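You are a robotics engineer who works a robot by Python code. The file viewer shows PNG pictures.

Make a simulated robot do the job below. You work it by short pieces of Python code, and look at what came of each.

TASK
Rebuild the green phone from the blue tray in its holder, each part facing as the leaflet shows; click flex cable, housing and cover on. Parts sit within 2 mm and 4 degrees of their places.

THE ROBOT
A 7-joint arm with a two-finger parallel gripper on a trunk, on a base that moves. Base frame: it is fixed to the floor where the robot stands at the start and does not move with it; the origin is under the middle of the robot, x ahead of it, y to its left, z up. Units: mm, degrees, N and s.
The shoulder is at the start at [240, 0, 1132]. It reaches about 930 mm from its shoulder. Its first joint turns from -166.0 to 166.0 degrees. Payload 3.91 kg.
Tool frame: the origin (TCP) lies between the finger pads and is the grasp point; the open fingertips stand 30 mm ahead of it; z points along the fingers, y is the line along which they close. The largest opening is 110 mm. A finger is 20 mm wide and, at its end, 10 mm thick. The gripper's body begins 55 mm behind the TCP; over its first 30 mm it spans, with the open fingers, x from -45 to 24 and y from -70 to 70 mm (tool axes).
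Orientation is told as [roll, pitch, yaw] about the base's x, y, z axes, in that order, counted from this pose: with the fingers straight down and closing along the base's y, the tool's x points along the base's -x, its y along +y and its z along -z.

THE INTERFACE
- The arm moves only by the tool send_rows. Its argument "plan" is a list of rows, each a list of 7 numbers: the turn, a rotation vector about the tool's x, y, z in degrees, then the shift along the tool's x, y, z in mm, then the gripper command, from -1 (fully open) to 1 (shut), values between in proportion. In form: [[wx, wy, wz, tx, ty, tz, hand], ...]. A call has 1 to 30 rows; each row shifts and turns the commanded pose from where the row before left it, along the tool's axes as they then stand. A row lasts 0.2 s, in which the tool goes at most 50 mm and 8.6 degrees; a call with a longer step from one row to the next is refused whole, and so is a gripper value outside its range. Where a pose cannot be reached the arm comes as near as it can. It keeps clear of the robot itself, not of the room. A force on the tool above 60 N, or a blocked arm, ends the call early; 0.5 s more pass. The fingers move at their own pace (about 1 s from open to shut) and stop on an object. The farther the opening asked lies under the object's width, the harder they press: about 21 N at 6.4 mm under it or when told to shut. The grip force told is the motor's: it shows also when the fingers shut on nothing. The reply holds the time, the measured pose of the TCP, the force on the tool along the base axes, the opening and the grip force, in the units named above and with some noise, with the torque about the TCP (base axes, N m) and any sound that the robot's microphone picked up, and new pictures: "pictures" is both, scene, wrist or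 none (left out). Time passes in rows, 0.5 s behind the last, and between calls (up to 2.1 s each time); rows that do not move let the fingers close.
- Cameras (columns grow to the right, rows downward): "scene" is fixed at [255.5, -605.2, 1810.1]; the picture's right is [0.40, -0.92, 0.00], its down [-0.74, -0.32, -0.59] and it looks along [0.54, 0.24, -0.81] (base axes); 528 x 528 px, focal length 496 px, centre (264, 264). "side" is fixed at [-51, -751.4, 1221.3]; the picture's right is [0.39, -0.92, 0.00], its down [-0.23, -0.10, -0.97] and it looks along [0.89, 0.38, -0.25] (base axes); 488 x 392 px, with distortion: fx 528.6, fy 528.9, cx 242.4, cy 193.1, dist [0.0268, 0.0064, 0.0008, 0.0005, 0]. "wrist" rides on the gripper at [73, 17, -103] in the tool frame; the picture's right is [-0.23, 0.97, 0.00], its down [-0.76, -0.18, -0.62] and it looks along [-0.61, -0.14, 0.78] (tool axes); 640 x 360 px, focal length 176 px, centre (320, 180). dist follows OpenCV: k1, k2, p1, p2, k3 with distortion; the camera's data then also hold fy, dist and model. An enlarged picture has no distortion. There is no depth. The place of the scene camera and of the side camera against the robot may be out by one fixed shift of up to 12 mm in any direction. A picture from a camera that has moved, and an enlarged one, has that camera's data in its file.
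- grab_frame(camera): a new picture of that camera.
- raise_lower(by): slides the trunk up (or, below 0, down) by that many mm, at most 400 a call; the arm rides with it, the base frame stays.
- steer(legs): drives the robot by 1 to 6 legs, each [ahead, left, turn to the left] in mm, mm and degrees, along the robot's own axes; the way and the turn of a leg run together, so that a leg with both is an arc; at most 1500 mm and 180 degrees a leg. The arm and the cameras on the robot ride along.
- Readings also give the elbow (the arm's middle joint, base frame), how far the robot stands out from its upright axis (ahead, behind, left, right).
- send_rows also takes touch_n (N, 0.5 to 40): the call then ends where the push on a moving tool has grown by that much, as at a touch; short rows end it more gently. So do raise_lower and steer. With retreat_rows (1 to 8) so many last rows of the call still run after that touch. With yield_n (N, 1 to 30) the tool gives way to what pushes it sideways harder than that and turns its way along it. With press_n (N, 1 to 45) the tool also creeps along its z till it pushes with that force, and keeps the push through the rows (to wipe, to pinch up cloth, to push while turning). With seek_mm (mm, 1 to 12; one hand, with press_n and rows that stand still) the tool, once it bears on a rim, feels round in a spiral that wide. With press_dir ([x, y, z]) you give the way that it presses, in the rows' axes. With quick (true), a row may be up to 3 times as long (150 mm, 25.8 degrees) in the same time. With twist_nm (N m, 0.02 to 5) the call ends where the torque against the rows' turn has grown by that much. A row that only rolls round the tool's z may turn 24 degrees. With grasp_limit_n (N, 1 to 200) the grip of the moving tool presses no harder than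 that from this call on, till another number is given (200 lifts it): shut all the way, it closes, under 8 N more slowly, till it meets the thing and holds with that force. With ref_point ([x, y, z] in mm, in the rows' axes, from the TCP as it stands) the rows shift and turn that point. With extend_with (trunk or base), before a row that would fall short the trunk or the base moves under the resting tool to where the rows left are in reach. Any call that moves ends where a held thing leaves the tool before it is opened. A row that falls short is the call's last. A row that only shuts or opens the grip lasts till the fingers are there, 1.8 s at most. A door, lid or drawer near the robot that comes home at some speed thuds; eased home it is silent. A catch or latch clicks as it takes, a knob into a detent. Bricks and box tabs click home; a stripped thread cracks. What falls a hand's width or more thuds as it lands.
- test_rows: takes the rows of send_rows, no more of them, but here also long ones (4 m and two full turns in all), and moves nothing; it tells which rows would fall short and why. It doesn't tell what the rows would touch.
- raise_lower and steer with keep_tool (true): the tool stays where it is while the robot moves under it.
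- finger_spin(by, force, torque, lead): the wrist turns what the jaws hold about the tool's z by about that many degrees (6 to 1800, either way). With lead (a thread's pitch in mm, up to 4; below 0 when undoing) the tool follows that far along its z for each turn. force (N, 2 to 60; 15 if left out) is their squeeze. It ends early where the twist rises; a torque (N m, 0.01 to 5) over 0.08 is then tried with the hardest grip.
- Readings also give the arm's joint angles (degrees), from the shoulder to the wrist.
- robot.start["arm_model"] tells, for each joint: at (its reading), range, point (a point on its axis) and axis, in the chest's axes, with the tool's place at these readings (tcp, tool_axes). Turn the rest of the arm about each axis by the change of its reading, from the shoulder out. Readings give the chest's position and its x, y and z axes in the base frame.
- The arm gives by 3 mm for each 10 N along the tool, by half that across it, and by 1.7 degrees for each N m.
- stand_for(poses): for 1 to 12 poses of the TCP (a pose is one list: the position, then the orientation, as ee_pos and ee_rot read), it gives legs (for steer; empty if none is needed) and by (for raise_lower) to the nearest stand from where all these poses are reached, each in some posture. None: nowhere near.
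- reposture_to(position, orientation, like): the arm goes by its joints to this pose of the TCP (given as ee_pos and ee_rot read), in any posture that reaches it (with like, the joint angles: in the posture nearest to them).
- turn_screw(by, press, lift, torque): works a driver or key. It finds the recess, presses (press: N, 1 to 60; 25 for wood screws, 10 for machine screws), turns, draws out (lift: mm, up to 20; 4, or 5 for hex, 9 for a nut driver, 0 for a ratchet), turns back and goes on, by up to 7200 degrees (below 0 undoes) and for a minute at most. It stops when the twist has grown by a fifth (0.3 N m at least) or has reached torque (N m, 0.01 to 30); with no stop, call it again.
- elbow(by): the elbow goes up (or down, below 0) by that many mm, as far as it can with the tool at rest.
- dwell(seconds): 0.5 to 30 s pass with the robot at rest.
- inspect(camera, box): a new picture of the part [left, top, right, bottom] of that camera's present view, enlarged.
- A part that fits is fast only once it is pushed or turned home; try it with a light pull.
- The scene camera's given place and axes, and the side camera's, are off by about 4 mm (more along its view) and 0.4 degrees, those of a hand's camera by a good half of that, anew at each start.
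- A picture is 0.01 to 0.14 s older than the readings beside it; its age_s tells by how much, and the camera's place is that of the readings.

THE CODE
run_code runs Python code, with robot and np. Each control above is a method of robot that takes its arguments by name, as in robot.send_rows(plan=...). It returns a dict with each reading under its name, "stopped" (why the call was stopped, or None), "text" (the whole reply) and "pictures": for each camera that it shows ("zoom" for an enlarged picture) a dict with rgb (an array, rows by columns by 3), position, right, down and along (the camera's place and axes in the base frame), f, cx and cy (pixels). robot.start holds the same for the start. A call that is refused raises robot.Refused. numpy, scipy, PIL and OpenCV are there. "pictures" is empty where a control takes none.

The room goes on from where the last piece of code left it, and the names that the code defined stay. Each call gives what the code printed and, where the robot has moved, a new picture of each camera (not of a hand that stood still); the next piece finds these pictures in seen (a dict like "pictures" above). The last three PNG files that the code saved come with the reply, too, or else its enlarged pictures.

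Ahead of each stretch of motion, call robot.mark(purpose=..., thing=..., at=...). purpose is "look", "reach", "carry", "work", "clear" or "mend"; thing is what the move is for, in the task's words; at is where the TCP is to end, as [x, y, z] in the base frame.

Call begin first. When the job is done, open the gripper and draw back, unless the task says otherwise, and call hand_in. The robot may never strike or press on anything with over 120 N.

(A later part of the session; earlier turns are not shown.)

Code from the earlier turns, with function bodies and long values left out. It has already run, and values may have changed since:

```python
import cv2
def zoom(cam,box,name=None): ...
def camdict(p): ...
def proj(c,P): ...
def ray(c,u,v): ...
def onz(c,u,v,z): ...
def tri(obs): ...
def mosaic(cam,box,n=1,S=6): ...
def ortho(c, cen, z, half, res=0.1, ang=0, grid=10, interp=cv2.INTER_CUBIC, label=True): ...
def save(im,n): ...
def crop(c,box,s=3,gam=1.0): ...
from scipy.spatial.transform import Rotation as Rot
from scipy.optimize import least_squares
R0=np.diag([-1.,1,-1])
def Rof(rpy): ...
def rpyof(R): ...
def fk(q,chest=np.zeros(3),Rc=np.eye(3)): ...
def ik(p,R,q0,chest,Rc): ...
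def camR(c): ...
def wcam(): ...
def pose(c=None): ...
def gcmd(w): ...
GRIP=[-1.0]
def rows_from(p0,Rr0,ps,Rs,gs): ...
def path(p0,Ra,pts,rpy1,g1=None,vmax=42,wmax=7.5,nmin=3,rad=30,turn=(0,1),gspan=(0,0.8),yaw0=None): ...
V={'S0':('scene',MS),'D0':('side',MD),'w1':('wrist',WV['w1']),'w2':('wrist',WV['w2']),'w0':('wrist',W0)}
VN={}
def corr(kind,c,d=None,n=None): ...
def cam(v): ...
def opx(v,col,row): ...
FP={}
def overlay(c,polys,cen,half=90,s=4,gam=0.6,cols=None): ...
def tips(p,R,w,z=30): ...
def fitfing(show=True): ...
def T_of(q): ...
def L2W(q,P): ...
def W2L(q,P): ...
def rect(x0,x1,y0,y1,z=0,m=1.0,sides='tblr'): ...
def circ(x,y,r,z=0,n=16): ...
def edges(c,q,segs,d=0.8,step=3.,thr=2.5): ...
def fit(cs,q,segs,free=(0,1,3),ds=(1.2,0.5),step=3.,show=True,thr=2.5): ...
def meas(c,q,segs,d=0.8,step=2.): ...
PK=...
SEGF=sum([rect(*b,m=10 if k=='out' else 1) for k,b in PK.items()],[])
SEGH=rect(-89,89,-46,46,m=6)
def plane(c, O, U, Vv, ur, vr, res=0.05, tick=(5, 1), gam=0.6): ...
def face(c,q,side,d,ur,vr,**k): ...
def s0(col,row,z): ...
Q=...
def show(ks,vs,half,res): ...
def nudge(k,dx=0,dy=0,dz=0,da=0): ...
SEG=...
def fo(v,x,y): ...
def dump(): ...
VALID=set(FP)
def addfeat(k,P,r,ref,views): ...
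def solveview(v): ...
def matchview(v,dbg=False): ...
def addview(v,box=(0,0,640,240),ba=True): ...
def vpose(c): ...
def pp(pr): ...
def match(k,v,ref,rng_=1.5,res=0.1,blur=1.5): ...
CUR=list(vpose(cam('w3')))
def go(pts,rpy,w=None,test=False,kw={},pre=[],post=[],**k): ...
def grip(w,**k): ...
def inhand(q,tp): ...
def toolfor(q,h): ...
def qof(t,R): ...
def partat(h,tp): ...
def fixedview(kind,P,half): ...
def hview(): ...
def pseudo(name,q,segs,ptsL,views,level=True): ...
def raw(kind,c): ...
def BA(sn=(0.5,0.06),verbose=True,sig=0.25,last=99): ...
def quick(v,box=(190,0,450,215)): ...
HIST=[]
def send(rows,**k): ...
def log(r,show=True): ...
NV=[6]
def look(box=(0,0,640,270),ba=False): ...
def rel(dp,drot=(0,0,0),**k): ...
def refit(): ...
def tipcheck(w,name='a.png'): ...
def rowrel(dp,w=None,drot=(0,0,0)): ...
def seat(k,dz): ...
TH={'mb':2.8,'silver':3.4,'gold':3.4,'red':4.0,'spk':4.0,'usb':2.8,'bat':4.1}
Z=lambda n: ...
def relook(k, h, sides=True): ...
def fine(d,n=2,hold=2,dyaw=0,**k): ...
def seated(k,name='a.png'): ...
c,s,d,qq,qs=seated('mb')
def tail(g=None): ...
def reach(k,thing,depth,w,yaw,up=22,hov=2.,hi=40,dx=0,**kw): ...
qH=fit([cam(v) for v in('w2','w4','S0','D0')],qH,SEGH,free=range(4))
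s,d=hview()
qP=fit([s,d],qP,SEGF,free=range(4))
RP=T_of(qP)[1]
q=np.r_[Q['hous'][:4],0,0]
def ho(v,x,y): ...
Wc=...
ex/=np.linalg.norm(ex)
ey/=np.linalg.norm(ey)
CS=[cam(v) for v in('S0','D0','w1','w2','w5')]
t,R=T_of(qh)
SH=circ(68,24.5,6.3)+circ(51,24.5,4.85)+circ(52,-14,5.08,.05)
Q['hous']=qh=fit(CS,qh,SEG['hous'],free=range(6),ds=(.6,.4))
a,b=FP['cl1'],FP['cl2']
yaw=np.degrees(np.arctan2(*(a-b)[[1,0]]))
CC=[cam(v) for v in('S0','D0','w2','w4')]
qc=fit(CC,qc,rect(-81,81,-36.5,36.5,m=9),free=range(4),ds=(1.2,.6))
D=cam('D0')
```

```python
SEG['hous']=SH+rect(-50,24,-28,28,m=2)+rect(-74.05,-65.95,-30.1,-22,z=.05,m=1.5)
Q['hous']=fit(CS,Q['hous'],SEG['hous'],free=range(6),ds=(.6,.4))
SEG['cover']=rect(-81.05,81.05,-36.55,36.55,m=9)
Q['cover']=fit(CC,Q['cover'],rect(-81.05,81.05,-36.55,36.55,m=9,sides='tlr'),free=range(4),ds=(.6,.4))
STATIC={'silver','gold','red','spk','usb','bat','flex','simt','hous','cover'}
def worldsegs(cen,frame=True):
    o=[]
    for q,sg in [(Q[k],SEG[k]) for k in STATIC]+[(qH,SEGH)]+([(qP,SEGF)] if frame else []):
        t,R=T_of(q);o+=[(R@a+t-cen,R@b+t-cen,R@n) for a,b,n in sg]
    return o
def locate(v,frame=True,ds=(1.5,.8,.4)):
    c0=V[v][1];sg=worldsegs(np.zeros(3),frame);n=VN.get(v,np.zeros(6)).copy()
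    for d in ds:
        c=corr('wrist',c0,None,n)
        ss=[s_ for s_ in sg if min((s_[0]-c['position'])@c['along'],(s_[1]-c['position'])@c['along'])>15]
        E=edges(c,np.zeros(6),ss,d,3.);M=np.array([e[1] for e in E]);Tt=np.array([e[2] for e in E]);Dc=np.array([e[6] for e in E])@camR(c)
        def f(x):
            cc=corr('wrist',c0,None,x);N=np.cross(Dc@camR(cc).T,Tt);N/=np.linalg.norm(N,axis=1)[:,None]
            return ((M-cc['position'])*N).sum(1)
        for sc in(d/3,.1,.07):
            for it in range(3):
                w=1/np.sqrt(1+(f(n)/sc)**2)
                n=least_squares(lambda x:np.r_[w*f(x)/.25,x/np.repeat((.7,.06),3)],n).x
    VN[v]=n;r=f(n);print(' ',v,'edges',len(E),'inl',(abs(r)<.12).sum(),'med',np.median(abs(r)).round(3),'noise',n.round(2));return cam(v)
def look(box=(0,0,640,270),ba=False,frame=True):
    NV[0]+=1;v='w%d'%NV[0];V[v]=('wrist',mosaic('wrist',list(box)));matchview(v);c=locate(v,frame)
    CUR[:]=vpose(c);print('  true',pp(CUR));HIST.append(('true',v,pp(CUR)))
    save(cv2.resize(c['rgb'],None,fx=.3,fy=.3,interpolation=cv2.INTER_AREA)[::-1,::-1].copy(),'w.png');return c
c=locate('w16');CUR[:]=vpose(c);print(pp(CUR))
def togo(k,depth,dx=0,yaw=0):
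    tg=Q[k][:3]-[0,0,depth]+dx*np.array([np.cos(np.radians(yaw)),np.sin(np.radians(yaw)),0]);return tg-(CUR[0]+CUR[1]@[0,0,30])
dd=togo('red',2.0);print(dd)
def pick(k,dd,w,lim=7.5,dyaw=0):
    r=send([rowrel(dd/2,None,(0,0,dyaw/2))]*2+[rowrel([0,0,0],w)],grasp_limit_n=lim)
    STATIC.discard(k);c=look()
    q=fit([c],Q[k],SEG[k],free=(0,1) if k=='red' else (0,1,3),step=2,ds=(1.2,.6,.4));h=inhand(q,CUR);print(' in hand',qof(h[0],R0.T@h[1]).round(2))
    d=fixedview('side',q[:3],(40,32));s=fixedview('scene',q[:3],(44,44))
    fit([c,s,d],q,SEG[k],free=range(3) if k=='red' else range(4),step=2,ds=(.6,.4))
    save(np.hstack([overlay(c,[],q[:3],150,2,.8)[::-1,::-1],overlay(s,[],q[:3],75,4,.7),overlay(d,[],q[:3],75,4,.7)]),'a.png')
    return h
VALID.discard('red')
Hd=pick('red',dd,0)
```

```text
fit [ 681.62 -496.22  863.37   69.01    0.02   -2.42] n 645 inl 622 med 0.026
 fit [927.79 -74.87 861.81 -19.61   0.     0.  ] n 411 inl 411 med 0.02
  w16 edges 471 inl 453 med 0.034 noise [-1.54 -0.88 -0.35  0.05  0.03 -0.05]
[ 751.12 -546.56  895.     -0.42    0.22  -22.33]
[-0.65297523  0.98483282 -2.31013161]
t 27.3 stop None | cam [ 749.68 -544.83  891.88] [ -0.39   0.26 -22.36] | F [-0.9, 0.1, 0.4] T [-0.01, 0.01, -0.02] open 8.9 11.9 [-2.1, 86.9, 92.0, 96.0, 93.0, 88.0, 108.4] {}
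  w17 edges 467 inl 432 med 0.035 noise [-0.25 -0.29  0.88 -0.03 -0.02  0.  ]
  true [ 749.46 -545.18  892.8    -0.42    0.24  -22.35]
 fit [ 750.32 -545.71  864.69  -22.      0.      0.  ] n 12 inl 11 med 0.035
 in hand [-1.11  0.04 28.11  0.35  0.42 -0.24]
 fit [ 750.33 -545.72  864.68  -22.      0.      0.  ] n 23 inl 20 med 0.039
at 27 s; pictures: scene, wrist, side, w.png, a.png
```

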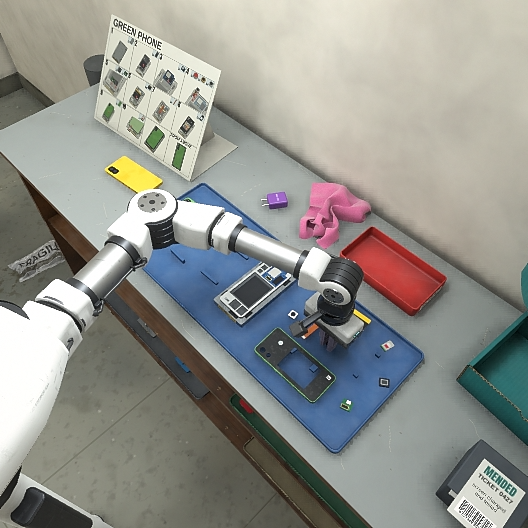

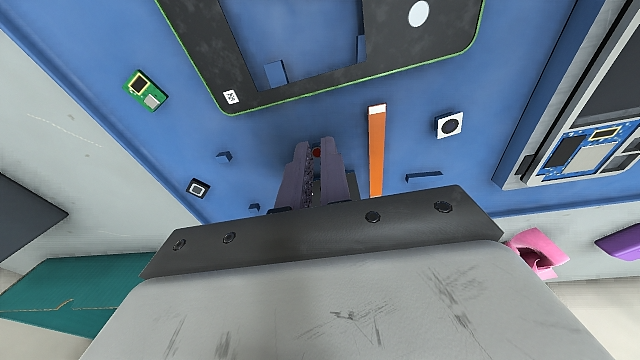

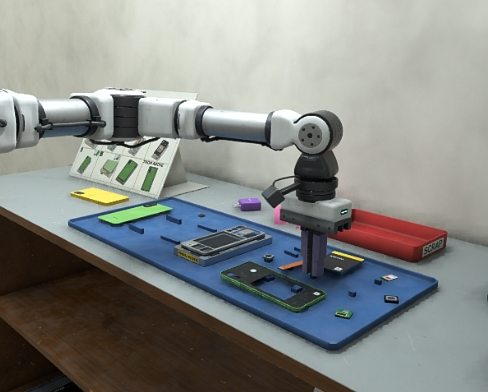

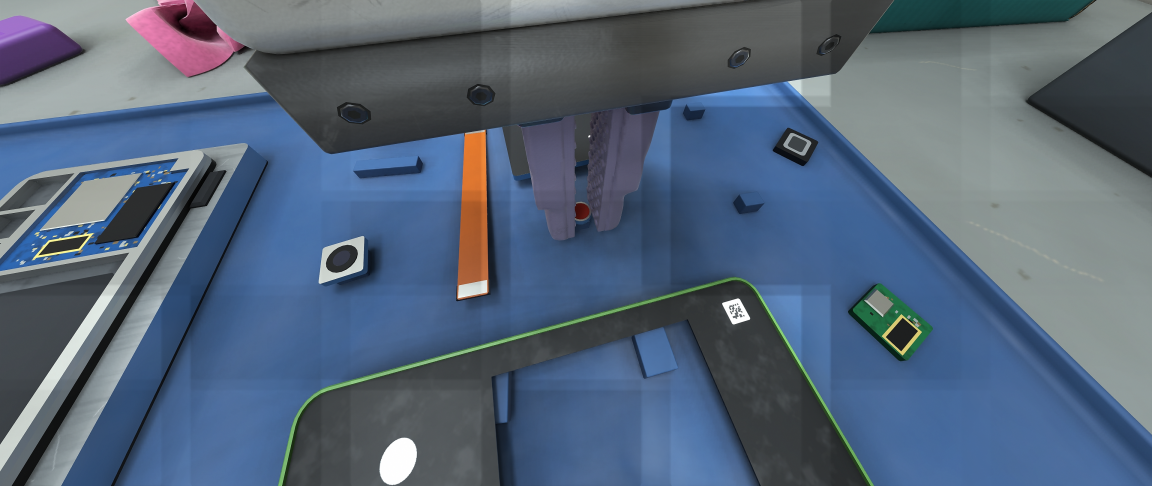

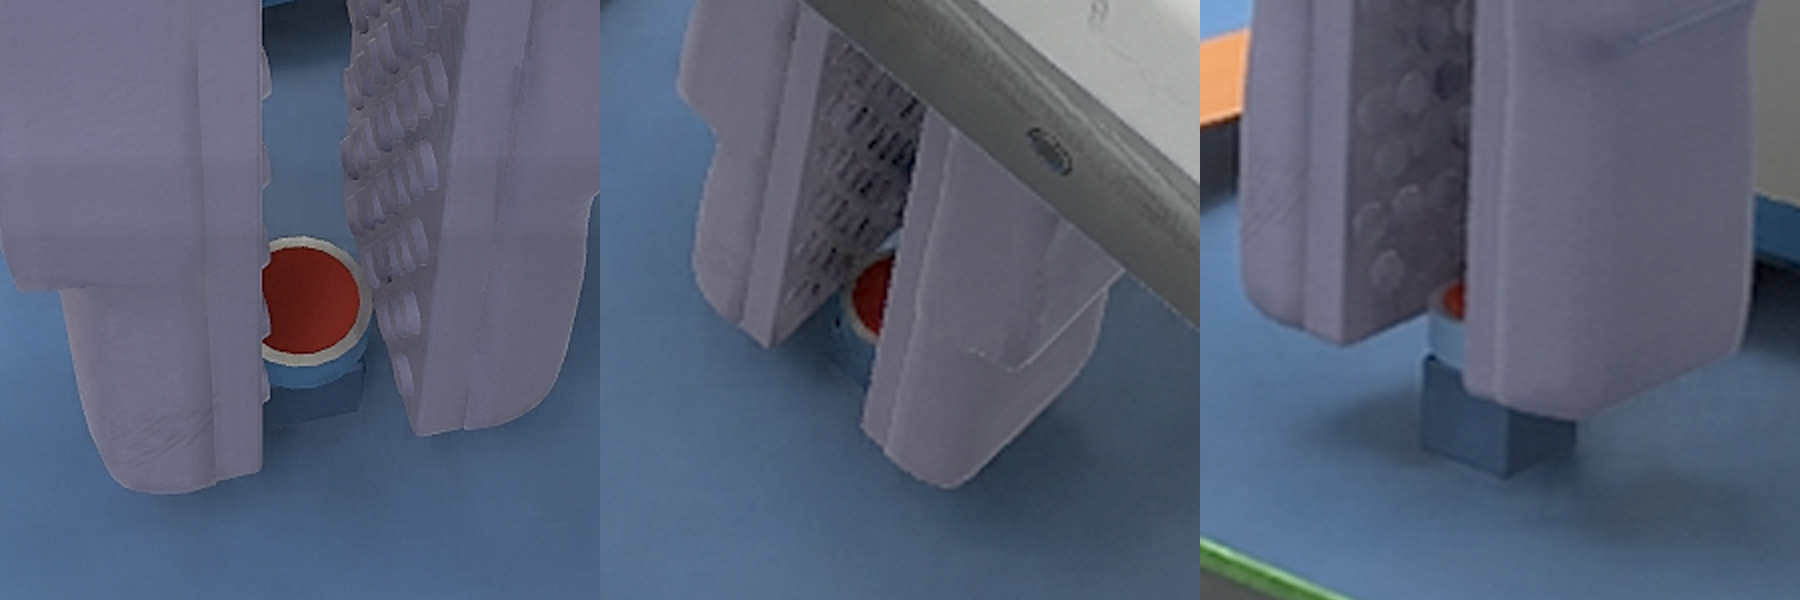

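```python
def relook(k,h,sides=True):
    c=look();qq=fit([c],qP,SEGF,free=range(4),ds=(.8,.4),show=False);print(' frame seen',(qq-qP).round(2))
    q0=partat(h,CUR);q=fit([c],q0,SEG[k],free=(0,1) if k=='red' else (0,1,3),ds=(.6,.4),step=2,show=False);print(' slip',(q-q0).round(2))
    b=PK[k];o=[(b[0]+b[1])/2,(b[2]+b[3])/2,TH[k]];e=W2L(qq,q[:3])-o;print(' WRIST err',e.round(2),'yaw',round(q[3]-qq[3],2),'tilt',q[4:].round(2),'| vs map',(W2L(qP,q[:3])-o).round(2),'tip clear',round(CUR[0][2]-30-qP[2],2))
    if sides:
        s=fixedview('scene',q[:3],(44,44));d=fixedview('side',q[:3],(40,32))
        qs=fit([s,d],qP,SEGF,free=range(4),ds=(.5,.4),show=False);q2=fit([s,d,c],q,SEG[k],free=range(3) if k=='red' else range(4),ds=(.5,.4),step=2,show=False)
        print(' ALL err',(W2L(qs,q2[:3])-o).round(2),'yaw',round(q2[3]-qs[3],2),'frame',(qs-qP).round(2))
        save(np.hstack([overlay(c,[],q[:3],200,1.5,.8)[::-1,::-1],overlay(s,[],q[:3],100,3,.7),overlay(d,[],q[:3],100,3,.7)]),'a.png')
    return c,q,qq,e
def carry(k,thing,h,hov=2.5,up=None,yaw0=None,seatq=None,**kw):
    p,e=toolfor(seat(k,TH[k]+hov+3) if seatq is None else seatq+[0,0,hov+3,0,0,0],h)
    robot.mark(purpose='carry',thing=thing,at=(p-[0,0,hov+4.5]).round(1).tolist())
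    return go([np.r_[CUR[0][:2],p[2]+20],p+[0,0,20],p],e,vmax=34,rad=20,turn=(.12,.85),post=tail(),yaw0=yaw0,**kw)
r=carry('red','red-topped motor',Hd)
c,q,qq,e=relook('red',Hd)
def track():
    p=None
    for h in HIST:
        if h[0]=='true':
            tp=vpose(cam(h[1]))
            if p is None:p,R=tp[0].copy(),tp[1].copy()
            print(h[1],'t',t_ if 't_' in dir() else '', 'e',(tp[0]-p).round(2),np.degrees(Rot.from_matrix(tp[1]@R.T).as_rotvec()).round(2),'| ee-true',(np.array(last['ee_pos'])-tp[0]).round(2) if 'last' in dir() else '')
        else:
            for row in h[1]:p=p+R@row[3:6];R=R@Rot.from_rotvec(np.radians(row[:3])).as_matrix()
            last=h[2];t_=last['time']
track()
```

```text
t 30.4 stop None | cam [ 861.57 -341.6   910.25] [ -0.46   0.15 -22.81] | F [0.6, 0.3, 0.1] T [-0.02, -0.02, -0.03] open 8.9 12.1 [-29.9, 88.5, 90.8, 100.4, 91.2, 89.2, 132.3] {}
  aim [ 861.12 -341.15  912.17   -0.42    0.24  -22.88]
  w18 edges 666 inl 637 med 0.048 noise [-0.03  0.53 -0.2   0.02 -0.06 -0.04]
  true [ 861.62 -341.08  910.09   -0.42    0.1   -22.85]
 frame seen [-0.02  0.06  0.24 -0.01  0.    0.  ]
 slip [ 0.02 -0.    0.    0.    0.    0.  ]
 WRIST err [0.55 0.21 3.18] yaw 0.04 tilt [-0.   -0.14] | vs map [0.52 0.26 3.42] tip clear 5.53
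 ALL err [0.26 0.36 3.83] yaw 0.04 frame [ 0.03 -0.02 -0.02 -0.01  0.    0.  ]
w6 t  e [0. 0. 0.] [0. 0. 0.] | ee-true 
w7 t 12.2 e [ 0.62 -0.33  0.74] [ 0.   -0.06 -0.  ] | ee-true [-0.35 -0.64  0.1 ]
w8 t 12.5 e [ 0.93 -0.17  0.31] [0.06 0.1  0.03] | ee-true [ 0.64 -1.51 -0.47]
w9 t 15.7 e [ 0.39 -1.11 -1.16] [ 0.09  0.49 -0.25] | ee-true [ 0.41 -1.38 -0.25]
w10 t 16.3 e [ 0.28 -0.81 -0.47] [ 0.1   0.46 -0.25] | ee-true [ 0.13 -0.55  0.41]
w11 t 17.8 e [ 0.37 -0.7  -1.05] [ 0.1   0.5  -0.26] | ee-true [-0.37 -0.96  0.58]
w12 t 20.3 e [-0.35 -0.36 -1.01] [ 0.25  0.34 -0.2 ] | ee-true [-1.16 -0.15 -0.65]
w13 t 21.2 e [-0.11 -0.34 -0.41] [ 0.27  0.32 -0.22] | ee-true [ 0.33  0.12 -0.36]
w14 t 22.1 e [-0.22 -0.23 -0.24] [ 0.26  0.27 -0.2 ] | ee-true [-0.5  -1.05 -0.64]
w15 t 22.9 e [-0.12  0.16 -0.27] [ 0.26  0.19 -0.18] | ee-true [-0.51 -1.04 -0.7 ]
w16 t 25.6 e [ 0.2  -0.18 -0.36] [-0.05  0.53 -0.  ] | ee-true [-0.32 -0.14 -0.5 ]
w17 t 27.3 e [-0.83  0.21 -0.24] [-0.05  0.55 -0.02] | ee-true [ 0.14 -1.12  0.8 ]
w18 t 30.4 e [-0.07  0.27 -0.56] [-0.1   0.43  0.01] | ee-true [ 0.88 -1.22  0.81]
at 30 s; pictures: scene, wrist, side, w.png, a.png
```

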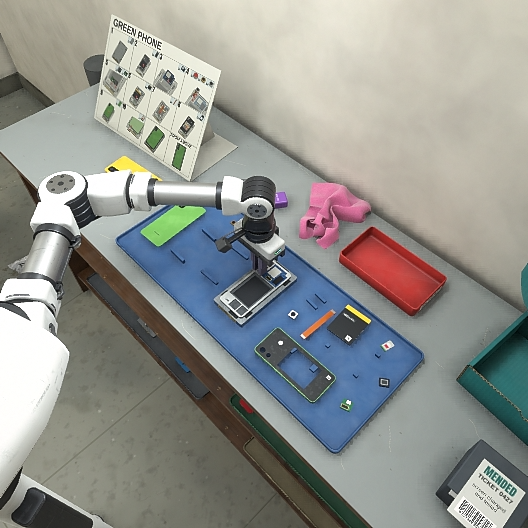

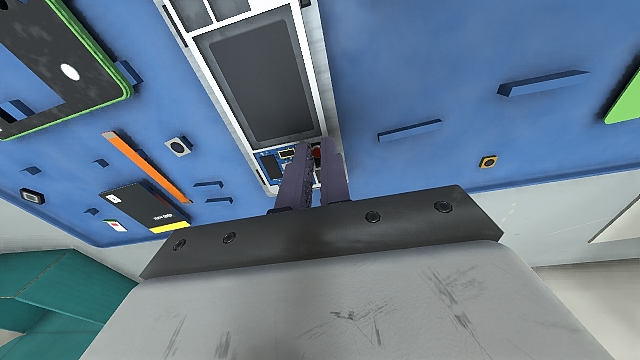

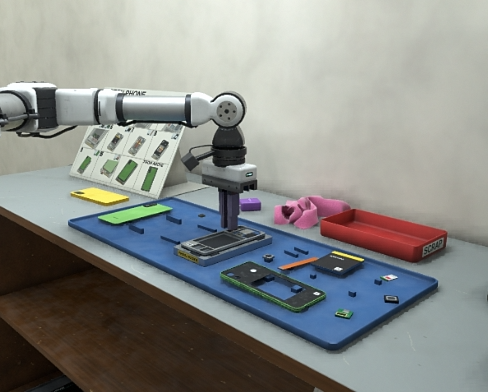

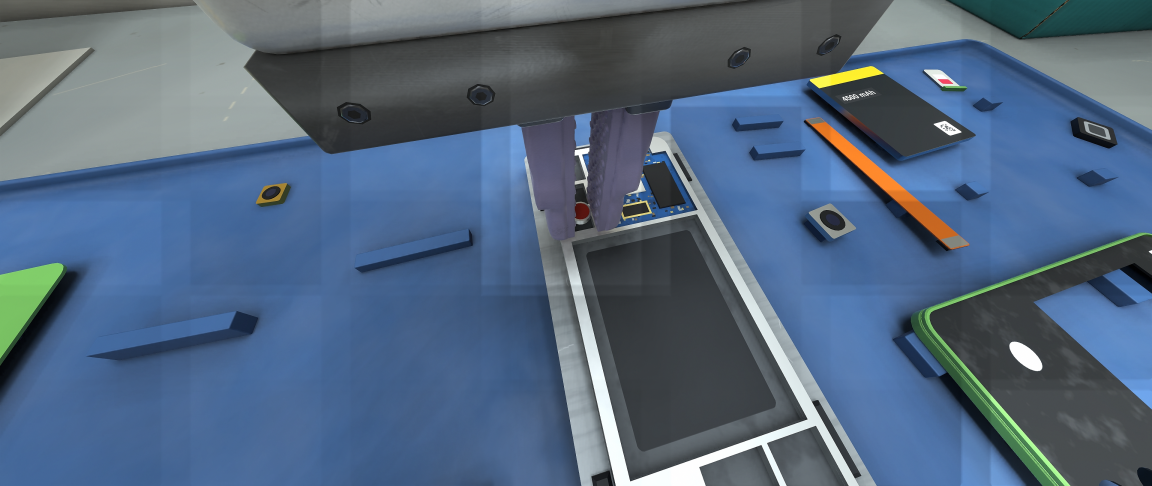

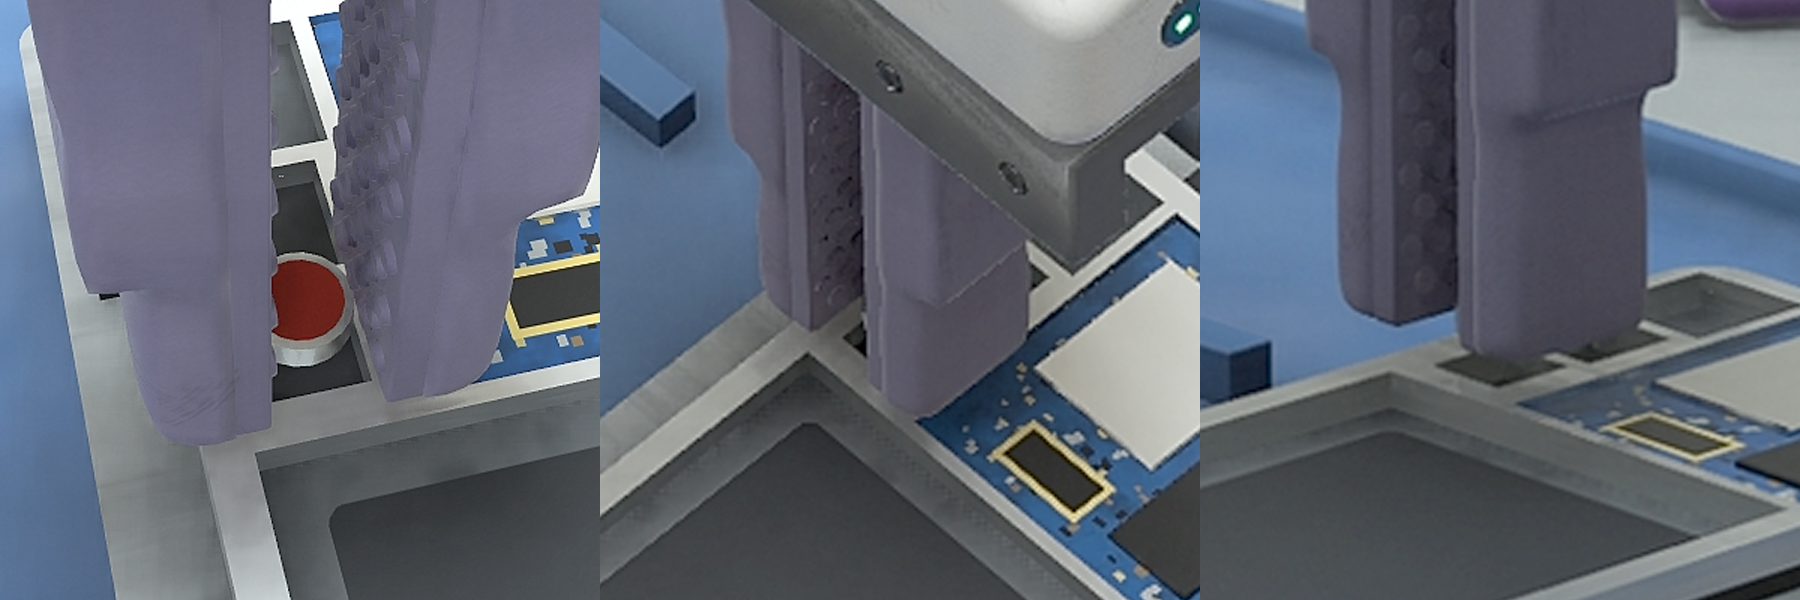

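```python
r=fine([-.5,-.2,-2.7],hold=1)
c,q,qq,e=relook('red',Hd,False)
```

```text
cmd [-0.54  0.01 -2.7 ] -> [ 861.08 -341.07  907.39]
t 31.2 stop None | cam [ 862.23 -340.3   906.95] [ -0.34   0.12 -22.79] | F [-0.3, 0.2, 0.1] T [-0.02, -0.01, 0.0] open 8.9 12.4 [-29.9, 88.4, 91.0, 100.4, 91.4, 89.0, 132.3] {}
  w19 edges 647 inl 624 med 0.048 noise [-0.63 -0.51  0.58 -0.09  0.01 -0.04]
  true [ 861.55 -341.    907.59   -0.42    0.09  -22.83]
 frame seen [-0.03  0.06  0.23 -0.02  0.    0.  ]
 slip [ 0.02 -0.    0.    0.    0.    0.  ]
 WRIST err [0.47 0.28 0.69] yaw 0.07 tilt [-0.   -0.14] | vs map [0.43 0.31 0.92] tip clear 3.03
at 31 s; pictures: scene, wrist, side, w.png
```

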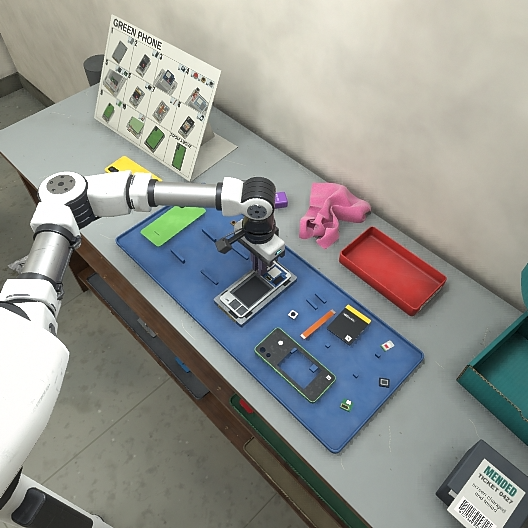

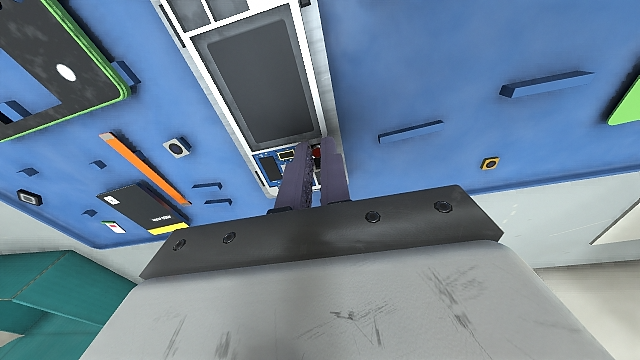

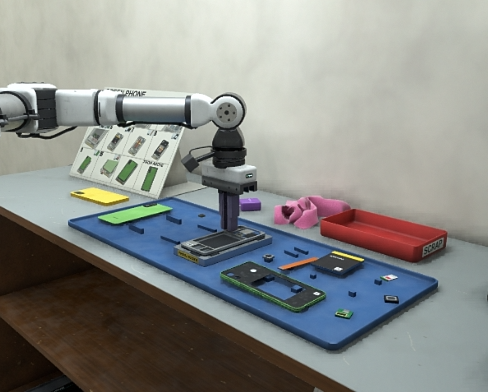

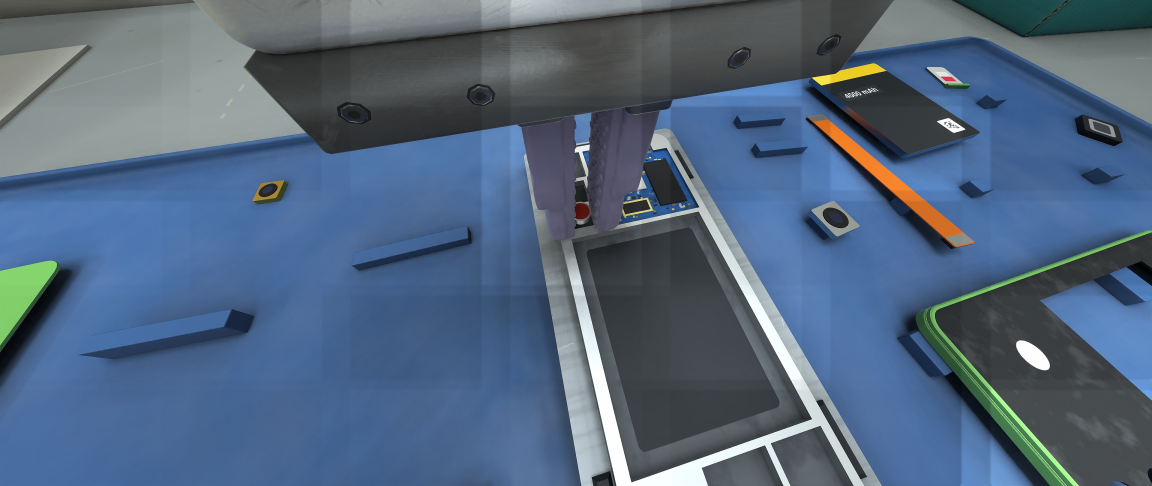

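```python
r=fine([-.35,-.2,-.3],n=1,hold=2)
c,q,qq,e=relook('red',Hd,False)
```

```text
cmd [-0.4  -0.05 -0.3 ] -> [ 861.15 -341.05  907.29]
t 31.9 stop None | cam [ 861.4  -341.74  907.44] [ -0.41   0.07 -22.88] | F [0.4, 0.6, -0.3] T [0.0, -0.02, 0.03] open 8.9 12.6 [-29.7, 88.3, 91.1, 100.3, 91.5, 89.0, 132.3] {'mean force': [0.49, -0.1, -0.14]}
  w20 edges 640 inl 613 med 0.05 noise [ 0.51 -0.22 -1.02 -0.01  0.02  0.04]
  true [ 861.91 -341.94  906.41   -0.42    0.08  -22.84]
 frame seen [-0.03  0.06  0.2  -0.03  0.    0.  ]
 slip [ 0.01 -0.    0.    0.    0.    0.  ]
 WRIST err [ 1.16 -0.44 -0.46] yaw 0.07 tilt [-0.   -0.16] | vs map [ 1.12 -0.43 -0.26] tip clear 1.85
at 32 s; pictures: scene, wrist, side, w.png
```

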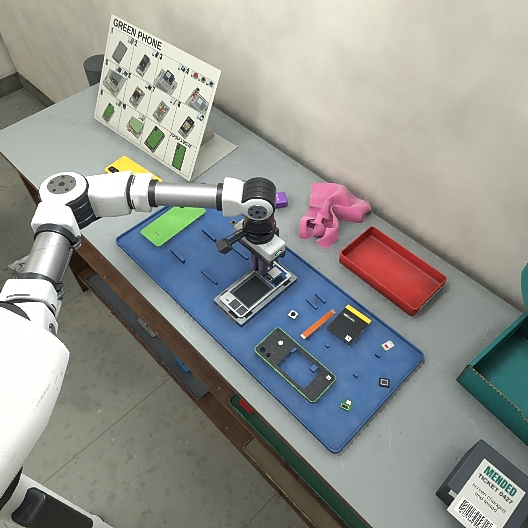

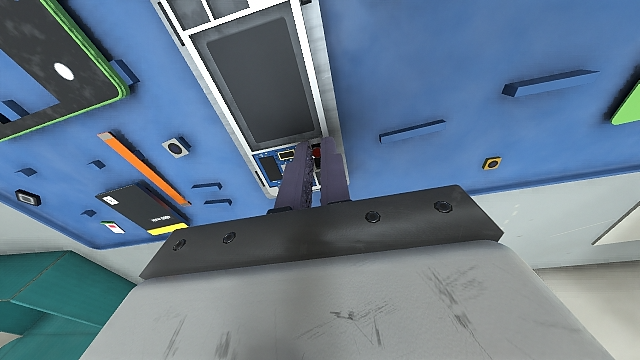

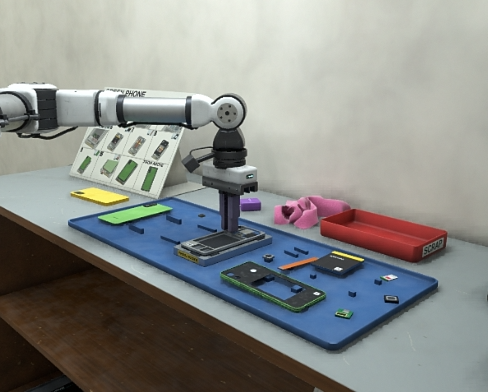

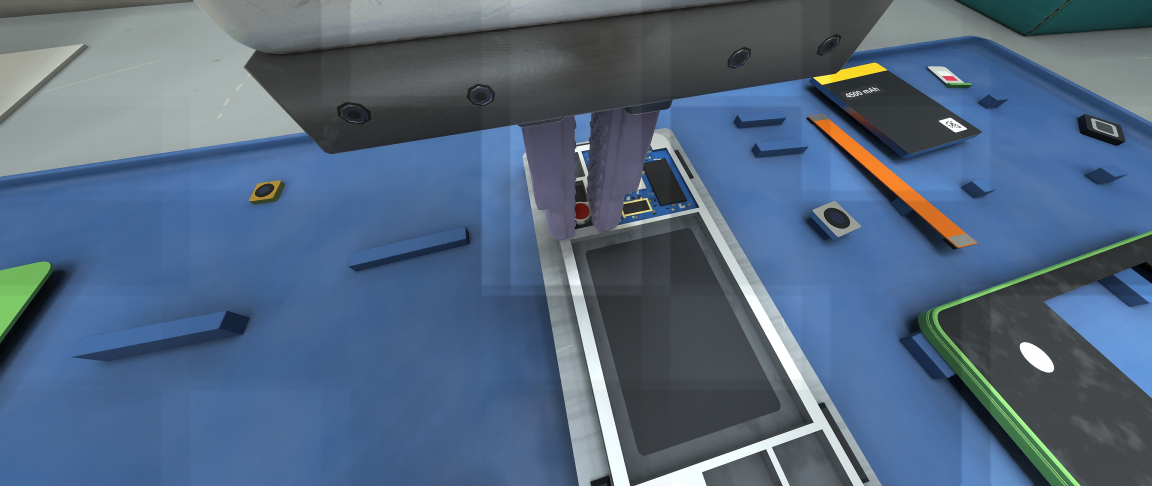

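```python
FREE={'w9','w10','w11','w12','w13','w16','w17','w18','w19','w20'};H0=[0]
TRUE={h[1]:vpose(cam(h[1])) for h in HIST if h[0]=='true'}
def cmdpose(show=False,tau=14):
    # the accumulated commanded pose, fitted to the poses seen
    p,R=np.zeros(3),np.eye(3);S=[]
    for h in HIST[H0[0]:]:
        if h[0]=='true':
            if h[1] not in TRUE:TRUE[h[1]]=vpose(cam(h[1]))
            if h[1] in FREE:S.append((h[1],p.copy(),R.copy()))
        else:
            for row in h[1]:p=p+R@row[3:6];R=R@Rot.from_rotvec(np.radians(row[:3])).as_matrix()
    w=np.exp(-np.arange(len(S))[::-1]/tau/2);Ra=TRUE[S[-1][0]][1]@S[-1][2].T;ta=TRUE[S[-1][0]][0]-Ra@S[-1][1]
    def E(x):
        Rr=Rot.from_rotvec(np.radians(x[3:])).as_matrix()@Ra
        return np.array([np.r_[TRUE[v][0]-(ta+x[:3]+Rr@a),np.degrees(Rot.from_matrix(TRUE[v][1]@(Rr@b).T).as_rotvec())] for v,a,b in S])
    x=least_squares(lambda x:(E(x)/np.repeat((.45,.14),3)*w[:,None]).ravel(),np.zeros(6)).x;Rr=Rot.from_rotvec(np.radians(x[3:])).as_matrix()@Ra
    if show:
        for s_,e in list(zip(S,E(x)))[-show:]:print(s_[0],e.round(2))
    return ta+x[:3]+Rr@p,Rr@R
cp=cmdpose(20)
def aimed(dp,rho=.35):
    return np.array(dp,float)+(1-rho)*(CUR[0]-cmdpose()[0])
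def fine(d,n=2,hold=1,dyaw=0,rho=.35,**k):
    dp=aimed(RP@np.array(d,float),rho);print('  cmd',dp.round(2))
    return send([rowrel(dp/n,None,(0,0,dyaw/n))]*n+Z(hold),**k)
r=fine([-1.15,.44,-1.35])
c,q,qq,e=relook('red',Hd)
```

```text
w9 [ 0.39 -0.84 -0.37  0.05  0.05 -0.15]
w10 [ 0.29 -0.54  0.33  0.06  0.03 -0.15]
w11 [ 0.39 -0.43 -0.25  0.07  0.06 -0.16]
w12 [-0.64 -0.05 -0.16  0.22 -0.1  -0.1 ]
w13 [-0.39 -0.03  0.45  0.24 -0.11 -0.13]
w16 [ 0.29 -0.07 -0.25 -0.09  0.1   0.1 ]
w17 [-0.72  0.32 -0.14 -0.08  0.12  0.08]
w18 [-0.44  0.58  0.27 -0.14 -0.01  0.11]
w19 [ 0.04  0.64  0.46 -0.14 -0.01  0.12]
w20 [ 0.79 -0.25 -0.42 -0.14 -0.02  0.11]
  cmd [-0.38  0.69 -1.62]
t 32.6 stop None | cam [ 860.87 -340.68  905.95] [ -0.38   0.13 -22.81] | F [-0.1, -0.3, -0.4] T [0.0, 0.01, 0.01] open 8.9 12.1 [-29.9, 88.2, 91.2, 100.5, 91.6, 88.9, 132.3] {}
  w21 edges 639 inl 616 med 0.045 noise [ 0.63 -0.13 -0.6  -0.06 -0.02 -0.02]
  true [ 861.51 -340.94  905.43   -0.43    0.08  -22.83]
 frame seen [-0.03  0.06  0.22 -0.02  0.    0.  ]
 slip [ 0.02 -0.01  0.    0.    0.    0.  ]
 WRIST err [ 0.42  0.31 -1.46] yaw 0.06 tilt [-0.01 -0.15] | vs map [ 0.38  0.34 -1.24] tip clear 0.87
 ALL err [ 0.14  0.41 -0.84] yaw 0.06 frame [ 0.03 -0.01 -0.04 -0.01  0.    0.  ]
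at 33 s; pictures: scene, wrist, side, w.png, a.png
```

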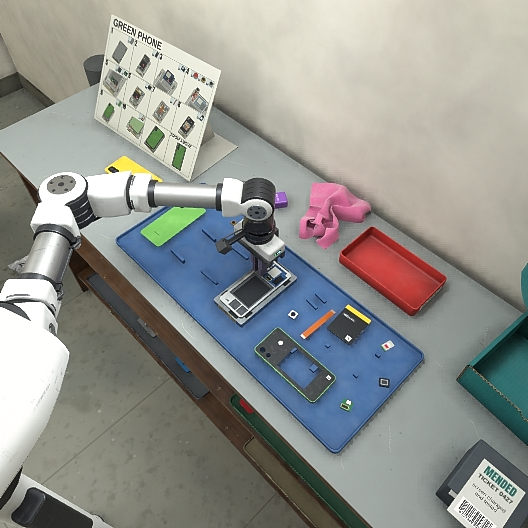

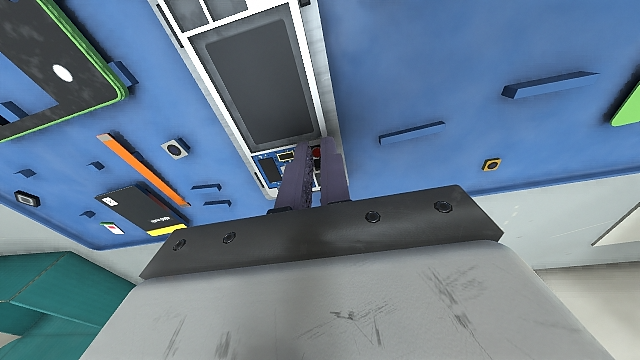

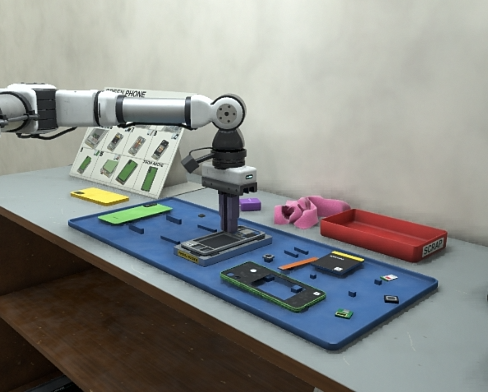

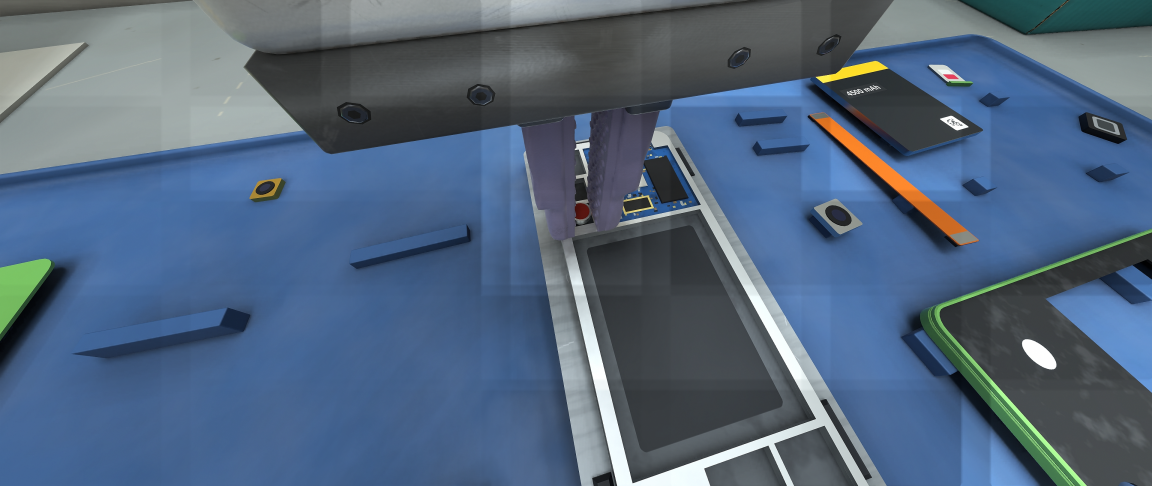

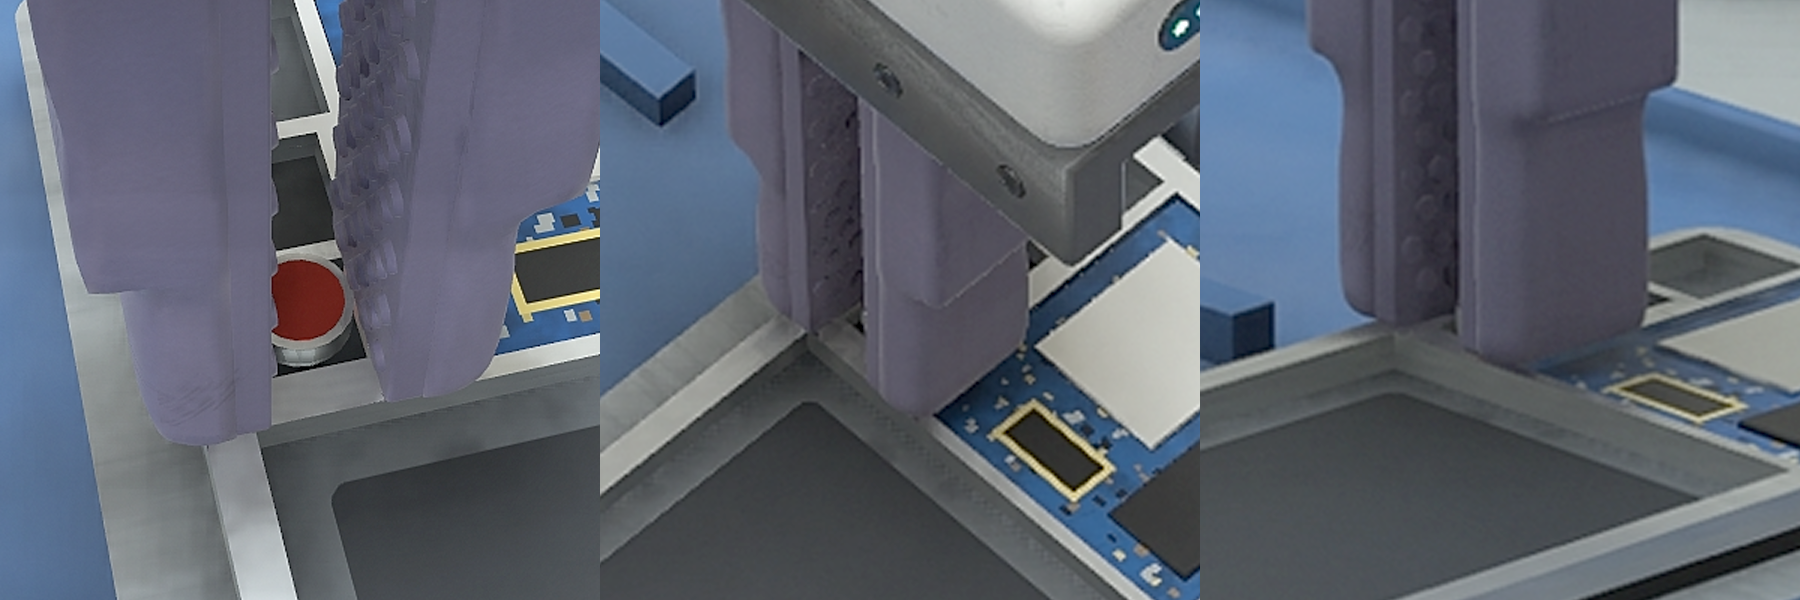

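```python
FREE.add('w21')
robot.mark(purpose='clear',thing='red-topped motor',at=CUR[0].round(1).tolist())
r=grip(21)
c,s,d,qq,qs=seated('red')
q=fit([c,s,d],seat('red',-.2),SEG['red'],free=range(3),ds=(1,.6,.4),step=2);print(W2L(seat('red',-.2),q[:3]))
```

```text
t 33.4 stop None | cam [ 861.51 -341.82  905.76] [ -0.4    0.05 -23.42] | F [0.1, 0.3, -0.7] T [-0.01, -0.01, -0.04] open 21.0 0.1 [-29.9, 88.2, 91.2, 100.4, 91.6, 88.9, 132.8] {'mean force': [0.09, -0.58, -0.45]}
  w22 edges 669 inl 632 med 0.046 noise [-0.02  0.79 -0.38 -0.02  0.04  0.08]
  true [ 861.49 -340.98  905.36   -0.43    0.07  -23.34]
frame [-0.04  0.05  0.15 -0.03  0.    0.  ] [ 0.01 -0.02 -0.01 -0.01  0.    0.  ]
 fit [ 860.95 -341.05  874.7   -22.52    0.      0.  ] n 28 inl 12 med 0.174
[-1.18780521  0.20778494  0.34235149]
at 33 s; pictures: scene, wrist, side, w.png, a.png
```

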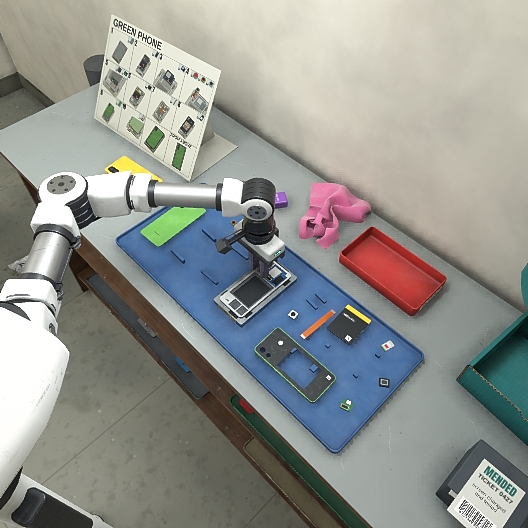

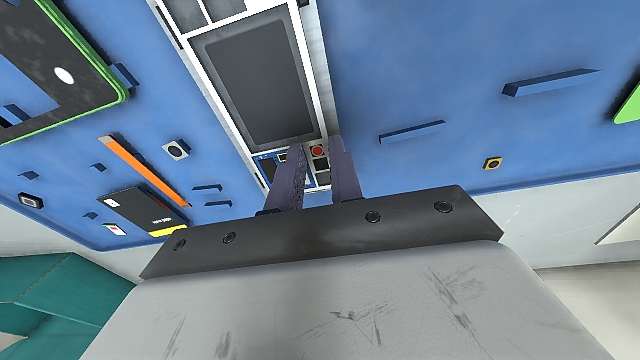

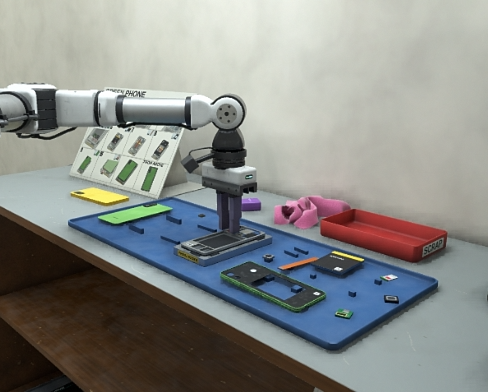

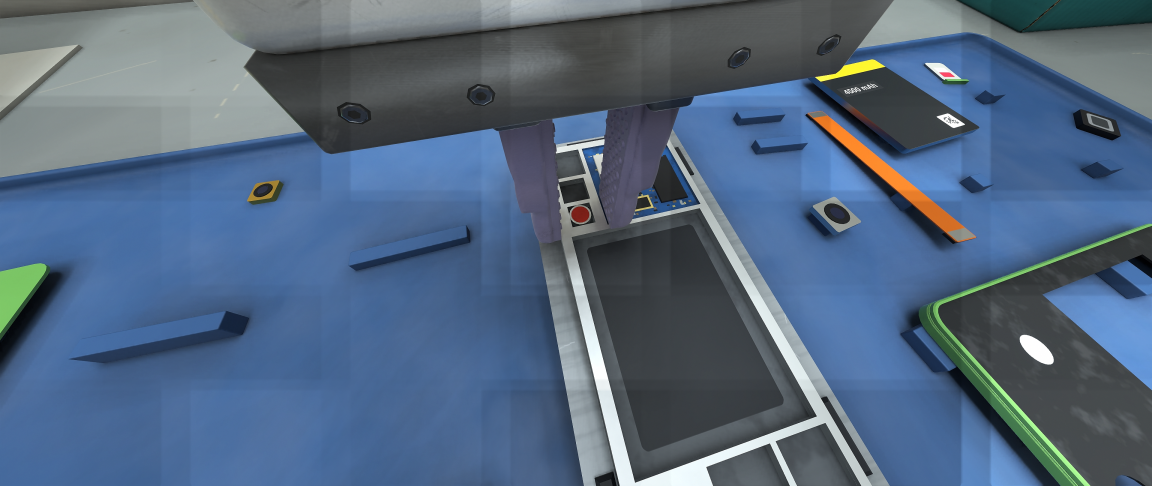

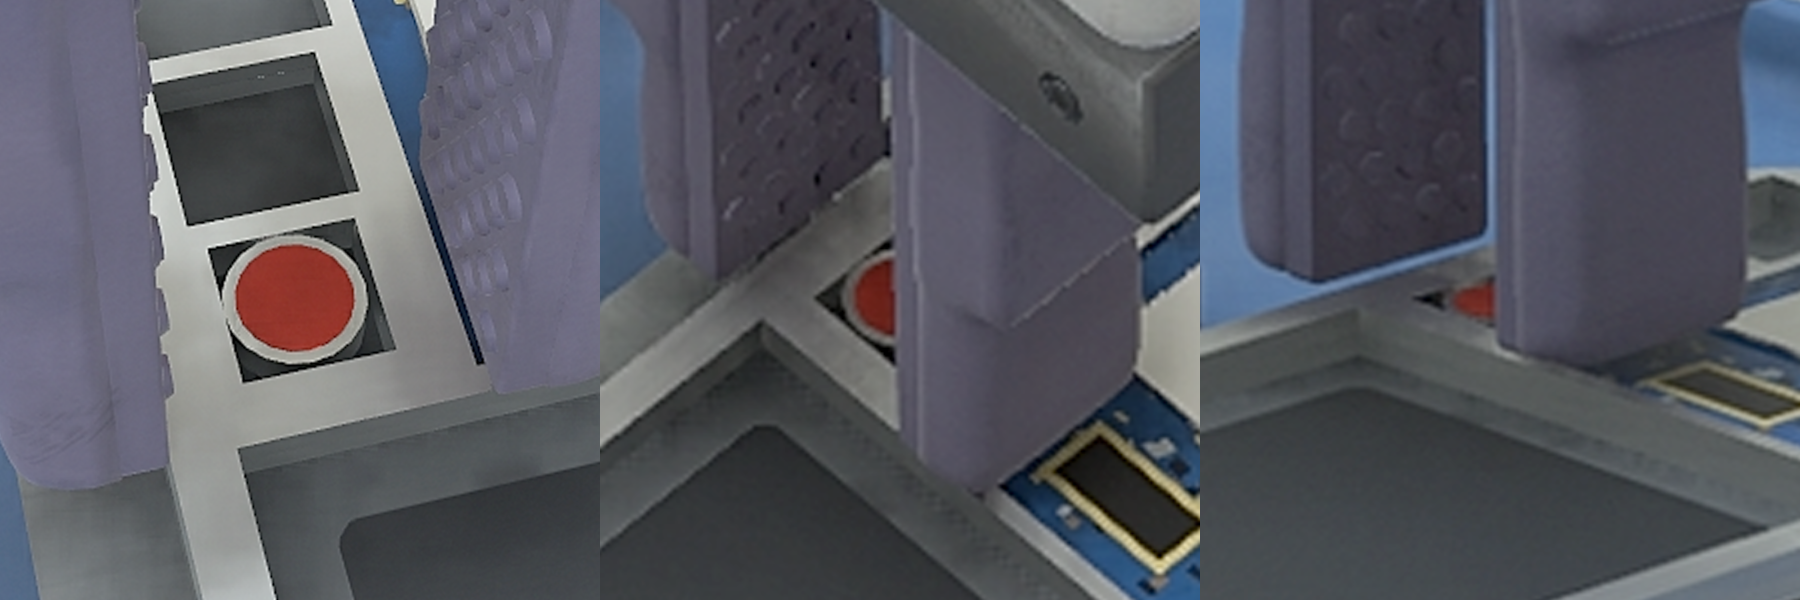

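```python
def go(pts,rpy,w=None,test=False,kw={},post=[],**k):
    p,R=cmdpose();g1=None if w is None else gcmd(w)
    rows=path(p,R,pts,rpy,g1,**k)+post
    t=robot.test_rows(plan=rows[:30])['text']
    if test or 'every row is in reach' not in t: print(len(rows),t);assert test,'not in reach';return
    r=send(rows,**kw);print('  aim',np.round(np.r_[pts[-1],rpy],2));return r
def look(box=(0,0,640,270),ba=False,frame=True,free=False):
    NV[0]+=1;v='w%d'%NV[0];V[v]=('wrist',mosaic('wrist',list(box)));matchview(v);c=locate(v,frame)
    CUR[:]=vpose(c);print('  true',pp(CUR));HIST.append(('true',v,pp(CUR)))
    if free:FREE.add(v)
    save(cv2.resize(c['rgb'],None,fx=.3,fy=.3,interpolation=cv2.INTER_AREA)[::-1,::-1].copy(),'w.png');return c
def reach(k,thing,depth,w,yaw,up=20,hov=0.,hi=35,dx=0,**kw):
    tg=Q[k][:3]+[0,0,30-depth]+dx*np.array([np.cos(np.radians(yaw)),np.sin(np.radians(yaw)),0])
    robot.mark(purpose='reach',thing=thing,at=tg.round(1).tolist())
    r=go([CUR[0]+[0,0,up],np.r_[tg[:2],max(tg[2]+hi,CUR[0][2]+up)],tg+[0,0,hov+3]],[0,0,yaw],w,vmax=36,rad=20,turn=(.12,.85),gspan=(.15,1),post=tail(w),kw=dict(grasp_limit_n=200),**kw)
    c=look(free=True);q=fit([c],Q[k],SEG[k],free=(0,1,3),ds=(.7,.4),step=2);print(' part seen',(q-Q[k]).round(2))
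    d=togo(k,depth,dx,yaw);print('to go',d.round(2));return c,d
c,dd=reach('gold','gold camera',1.9,21,Q['gold'][3])
s,d=hview();q=fit([s,d],seat('red',-.2),SEG['red'],free=range(3),ds=(.6,.4),step=2);print('red',W2L(seat('red',-.2),q[:3]))
```

```text
t 35.9 stop None | cam [ 987.29 -215.05  884.65] [  0.28  -0.1  -25.38] | F [-0.4, 0.2, 0.7] T [-0.01, -0.01, 0.0] open 21.0 0.0 [-32.9, 87.4, 92.6, 76.3, 92.1, 86.8, 161.8] {}
  aim [ 985.78 -214.5   888.13    0.      0.    -25.12]
  w23 edges 284 inl 240 med 0.031 noise [-0.69 -0.68  0.11 -0.02  0.02  0.05]
  true [ 986.6  -215.72  884.75    0.25   -0.09  -25.32]
Traceback (most recent call last):
  File "code49", line 19, in <module>
    c,dd=reach('gold','gold camera',1.9,21,Q['gold'][3])
         ~~~~~^^^^^^^^^^^^^^^^^^^^^^^^^^^^^^^^^^^^^^^^^^
  File "code49", line 17, in reach
    c=look(free=True);q=fit([c],Q[k],SEG[k],free=(0,1,3),ds=(.7,.4),step=2);print(' part seen',(q-Q[k]).round(2))
                        ~~~^^^^^^^^^^^^^^^^^^^^^^^^^^^^^^^^^^^^^^^^^^^^^^^^
  File "code19", line 40, in fit
    x=least_squares(f,q[free],loss='soft_l1',f_scale=.1).x
      ~~~~~~~~~~~~~^^^^^^^^^^^^^^^^^^^^^^^^^^^^^^^^^^^^^
  File "code19", line 38, in f
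    qq=q.copy();qq[free]=x;t,R=T_of(qq);N=np.cross(Dd,Tt@R.T);N/=np.linalg.norm(N,axis=1)[:,None]
                                                      ~~^~~~
ValueError: matmul: Input operand 1 has a mismatch in its core dimension 0, with gufunc signature (n?,k),(k,m?)->(n?,m?) (size 3 is different from 0)
at 36 s; pictures: scene, wrist, side, w.png
```

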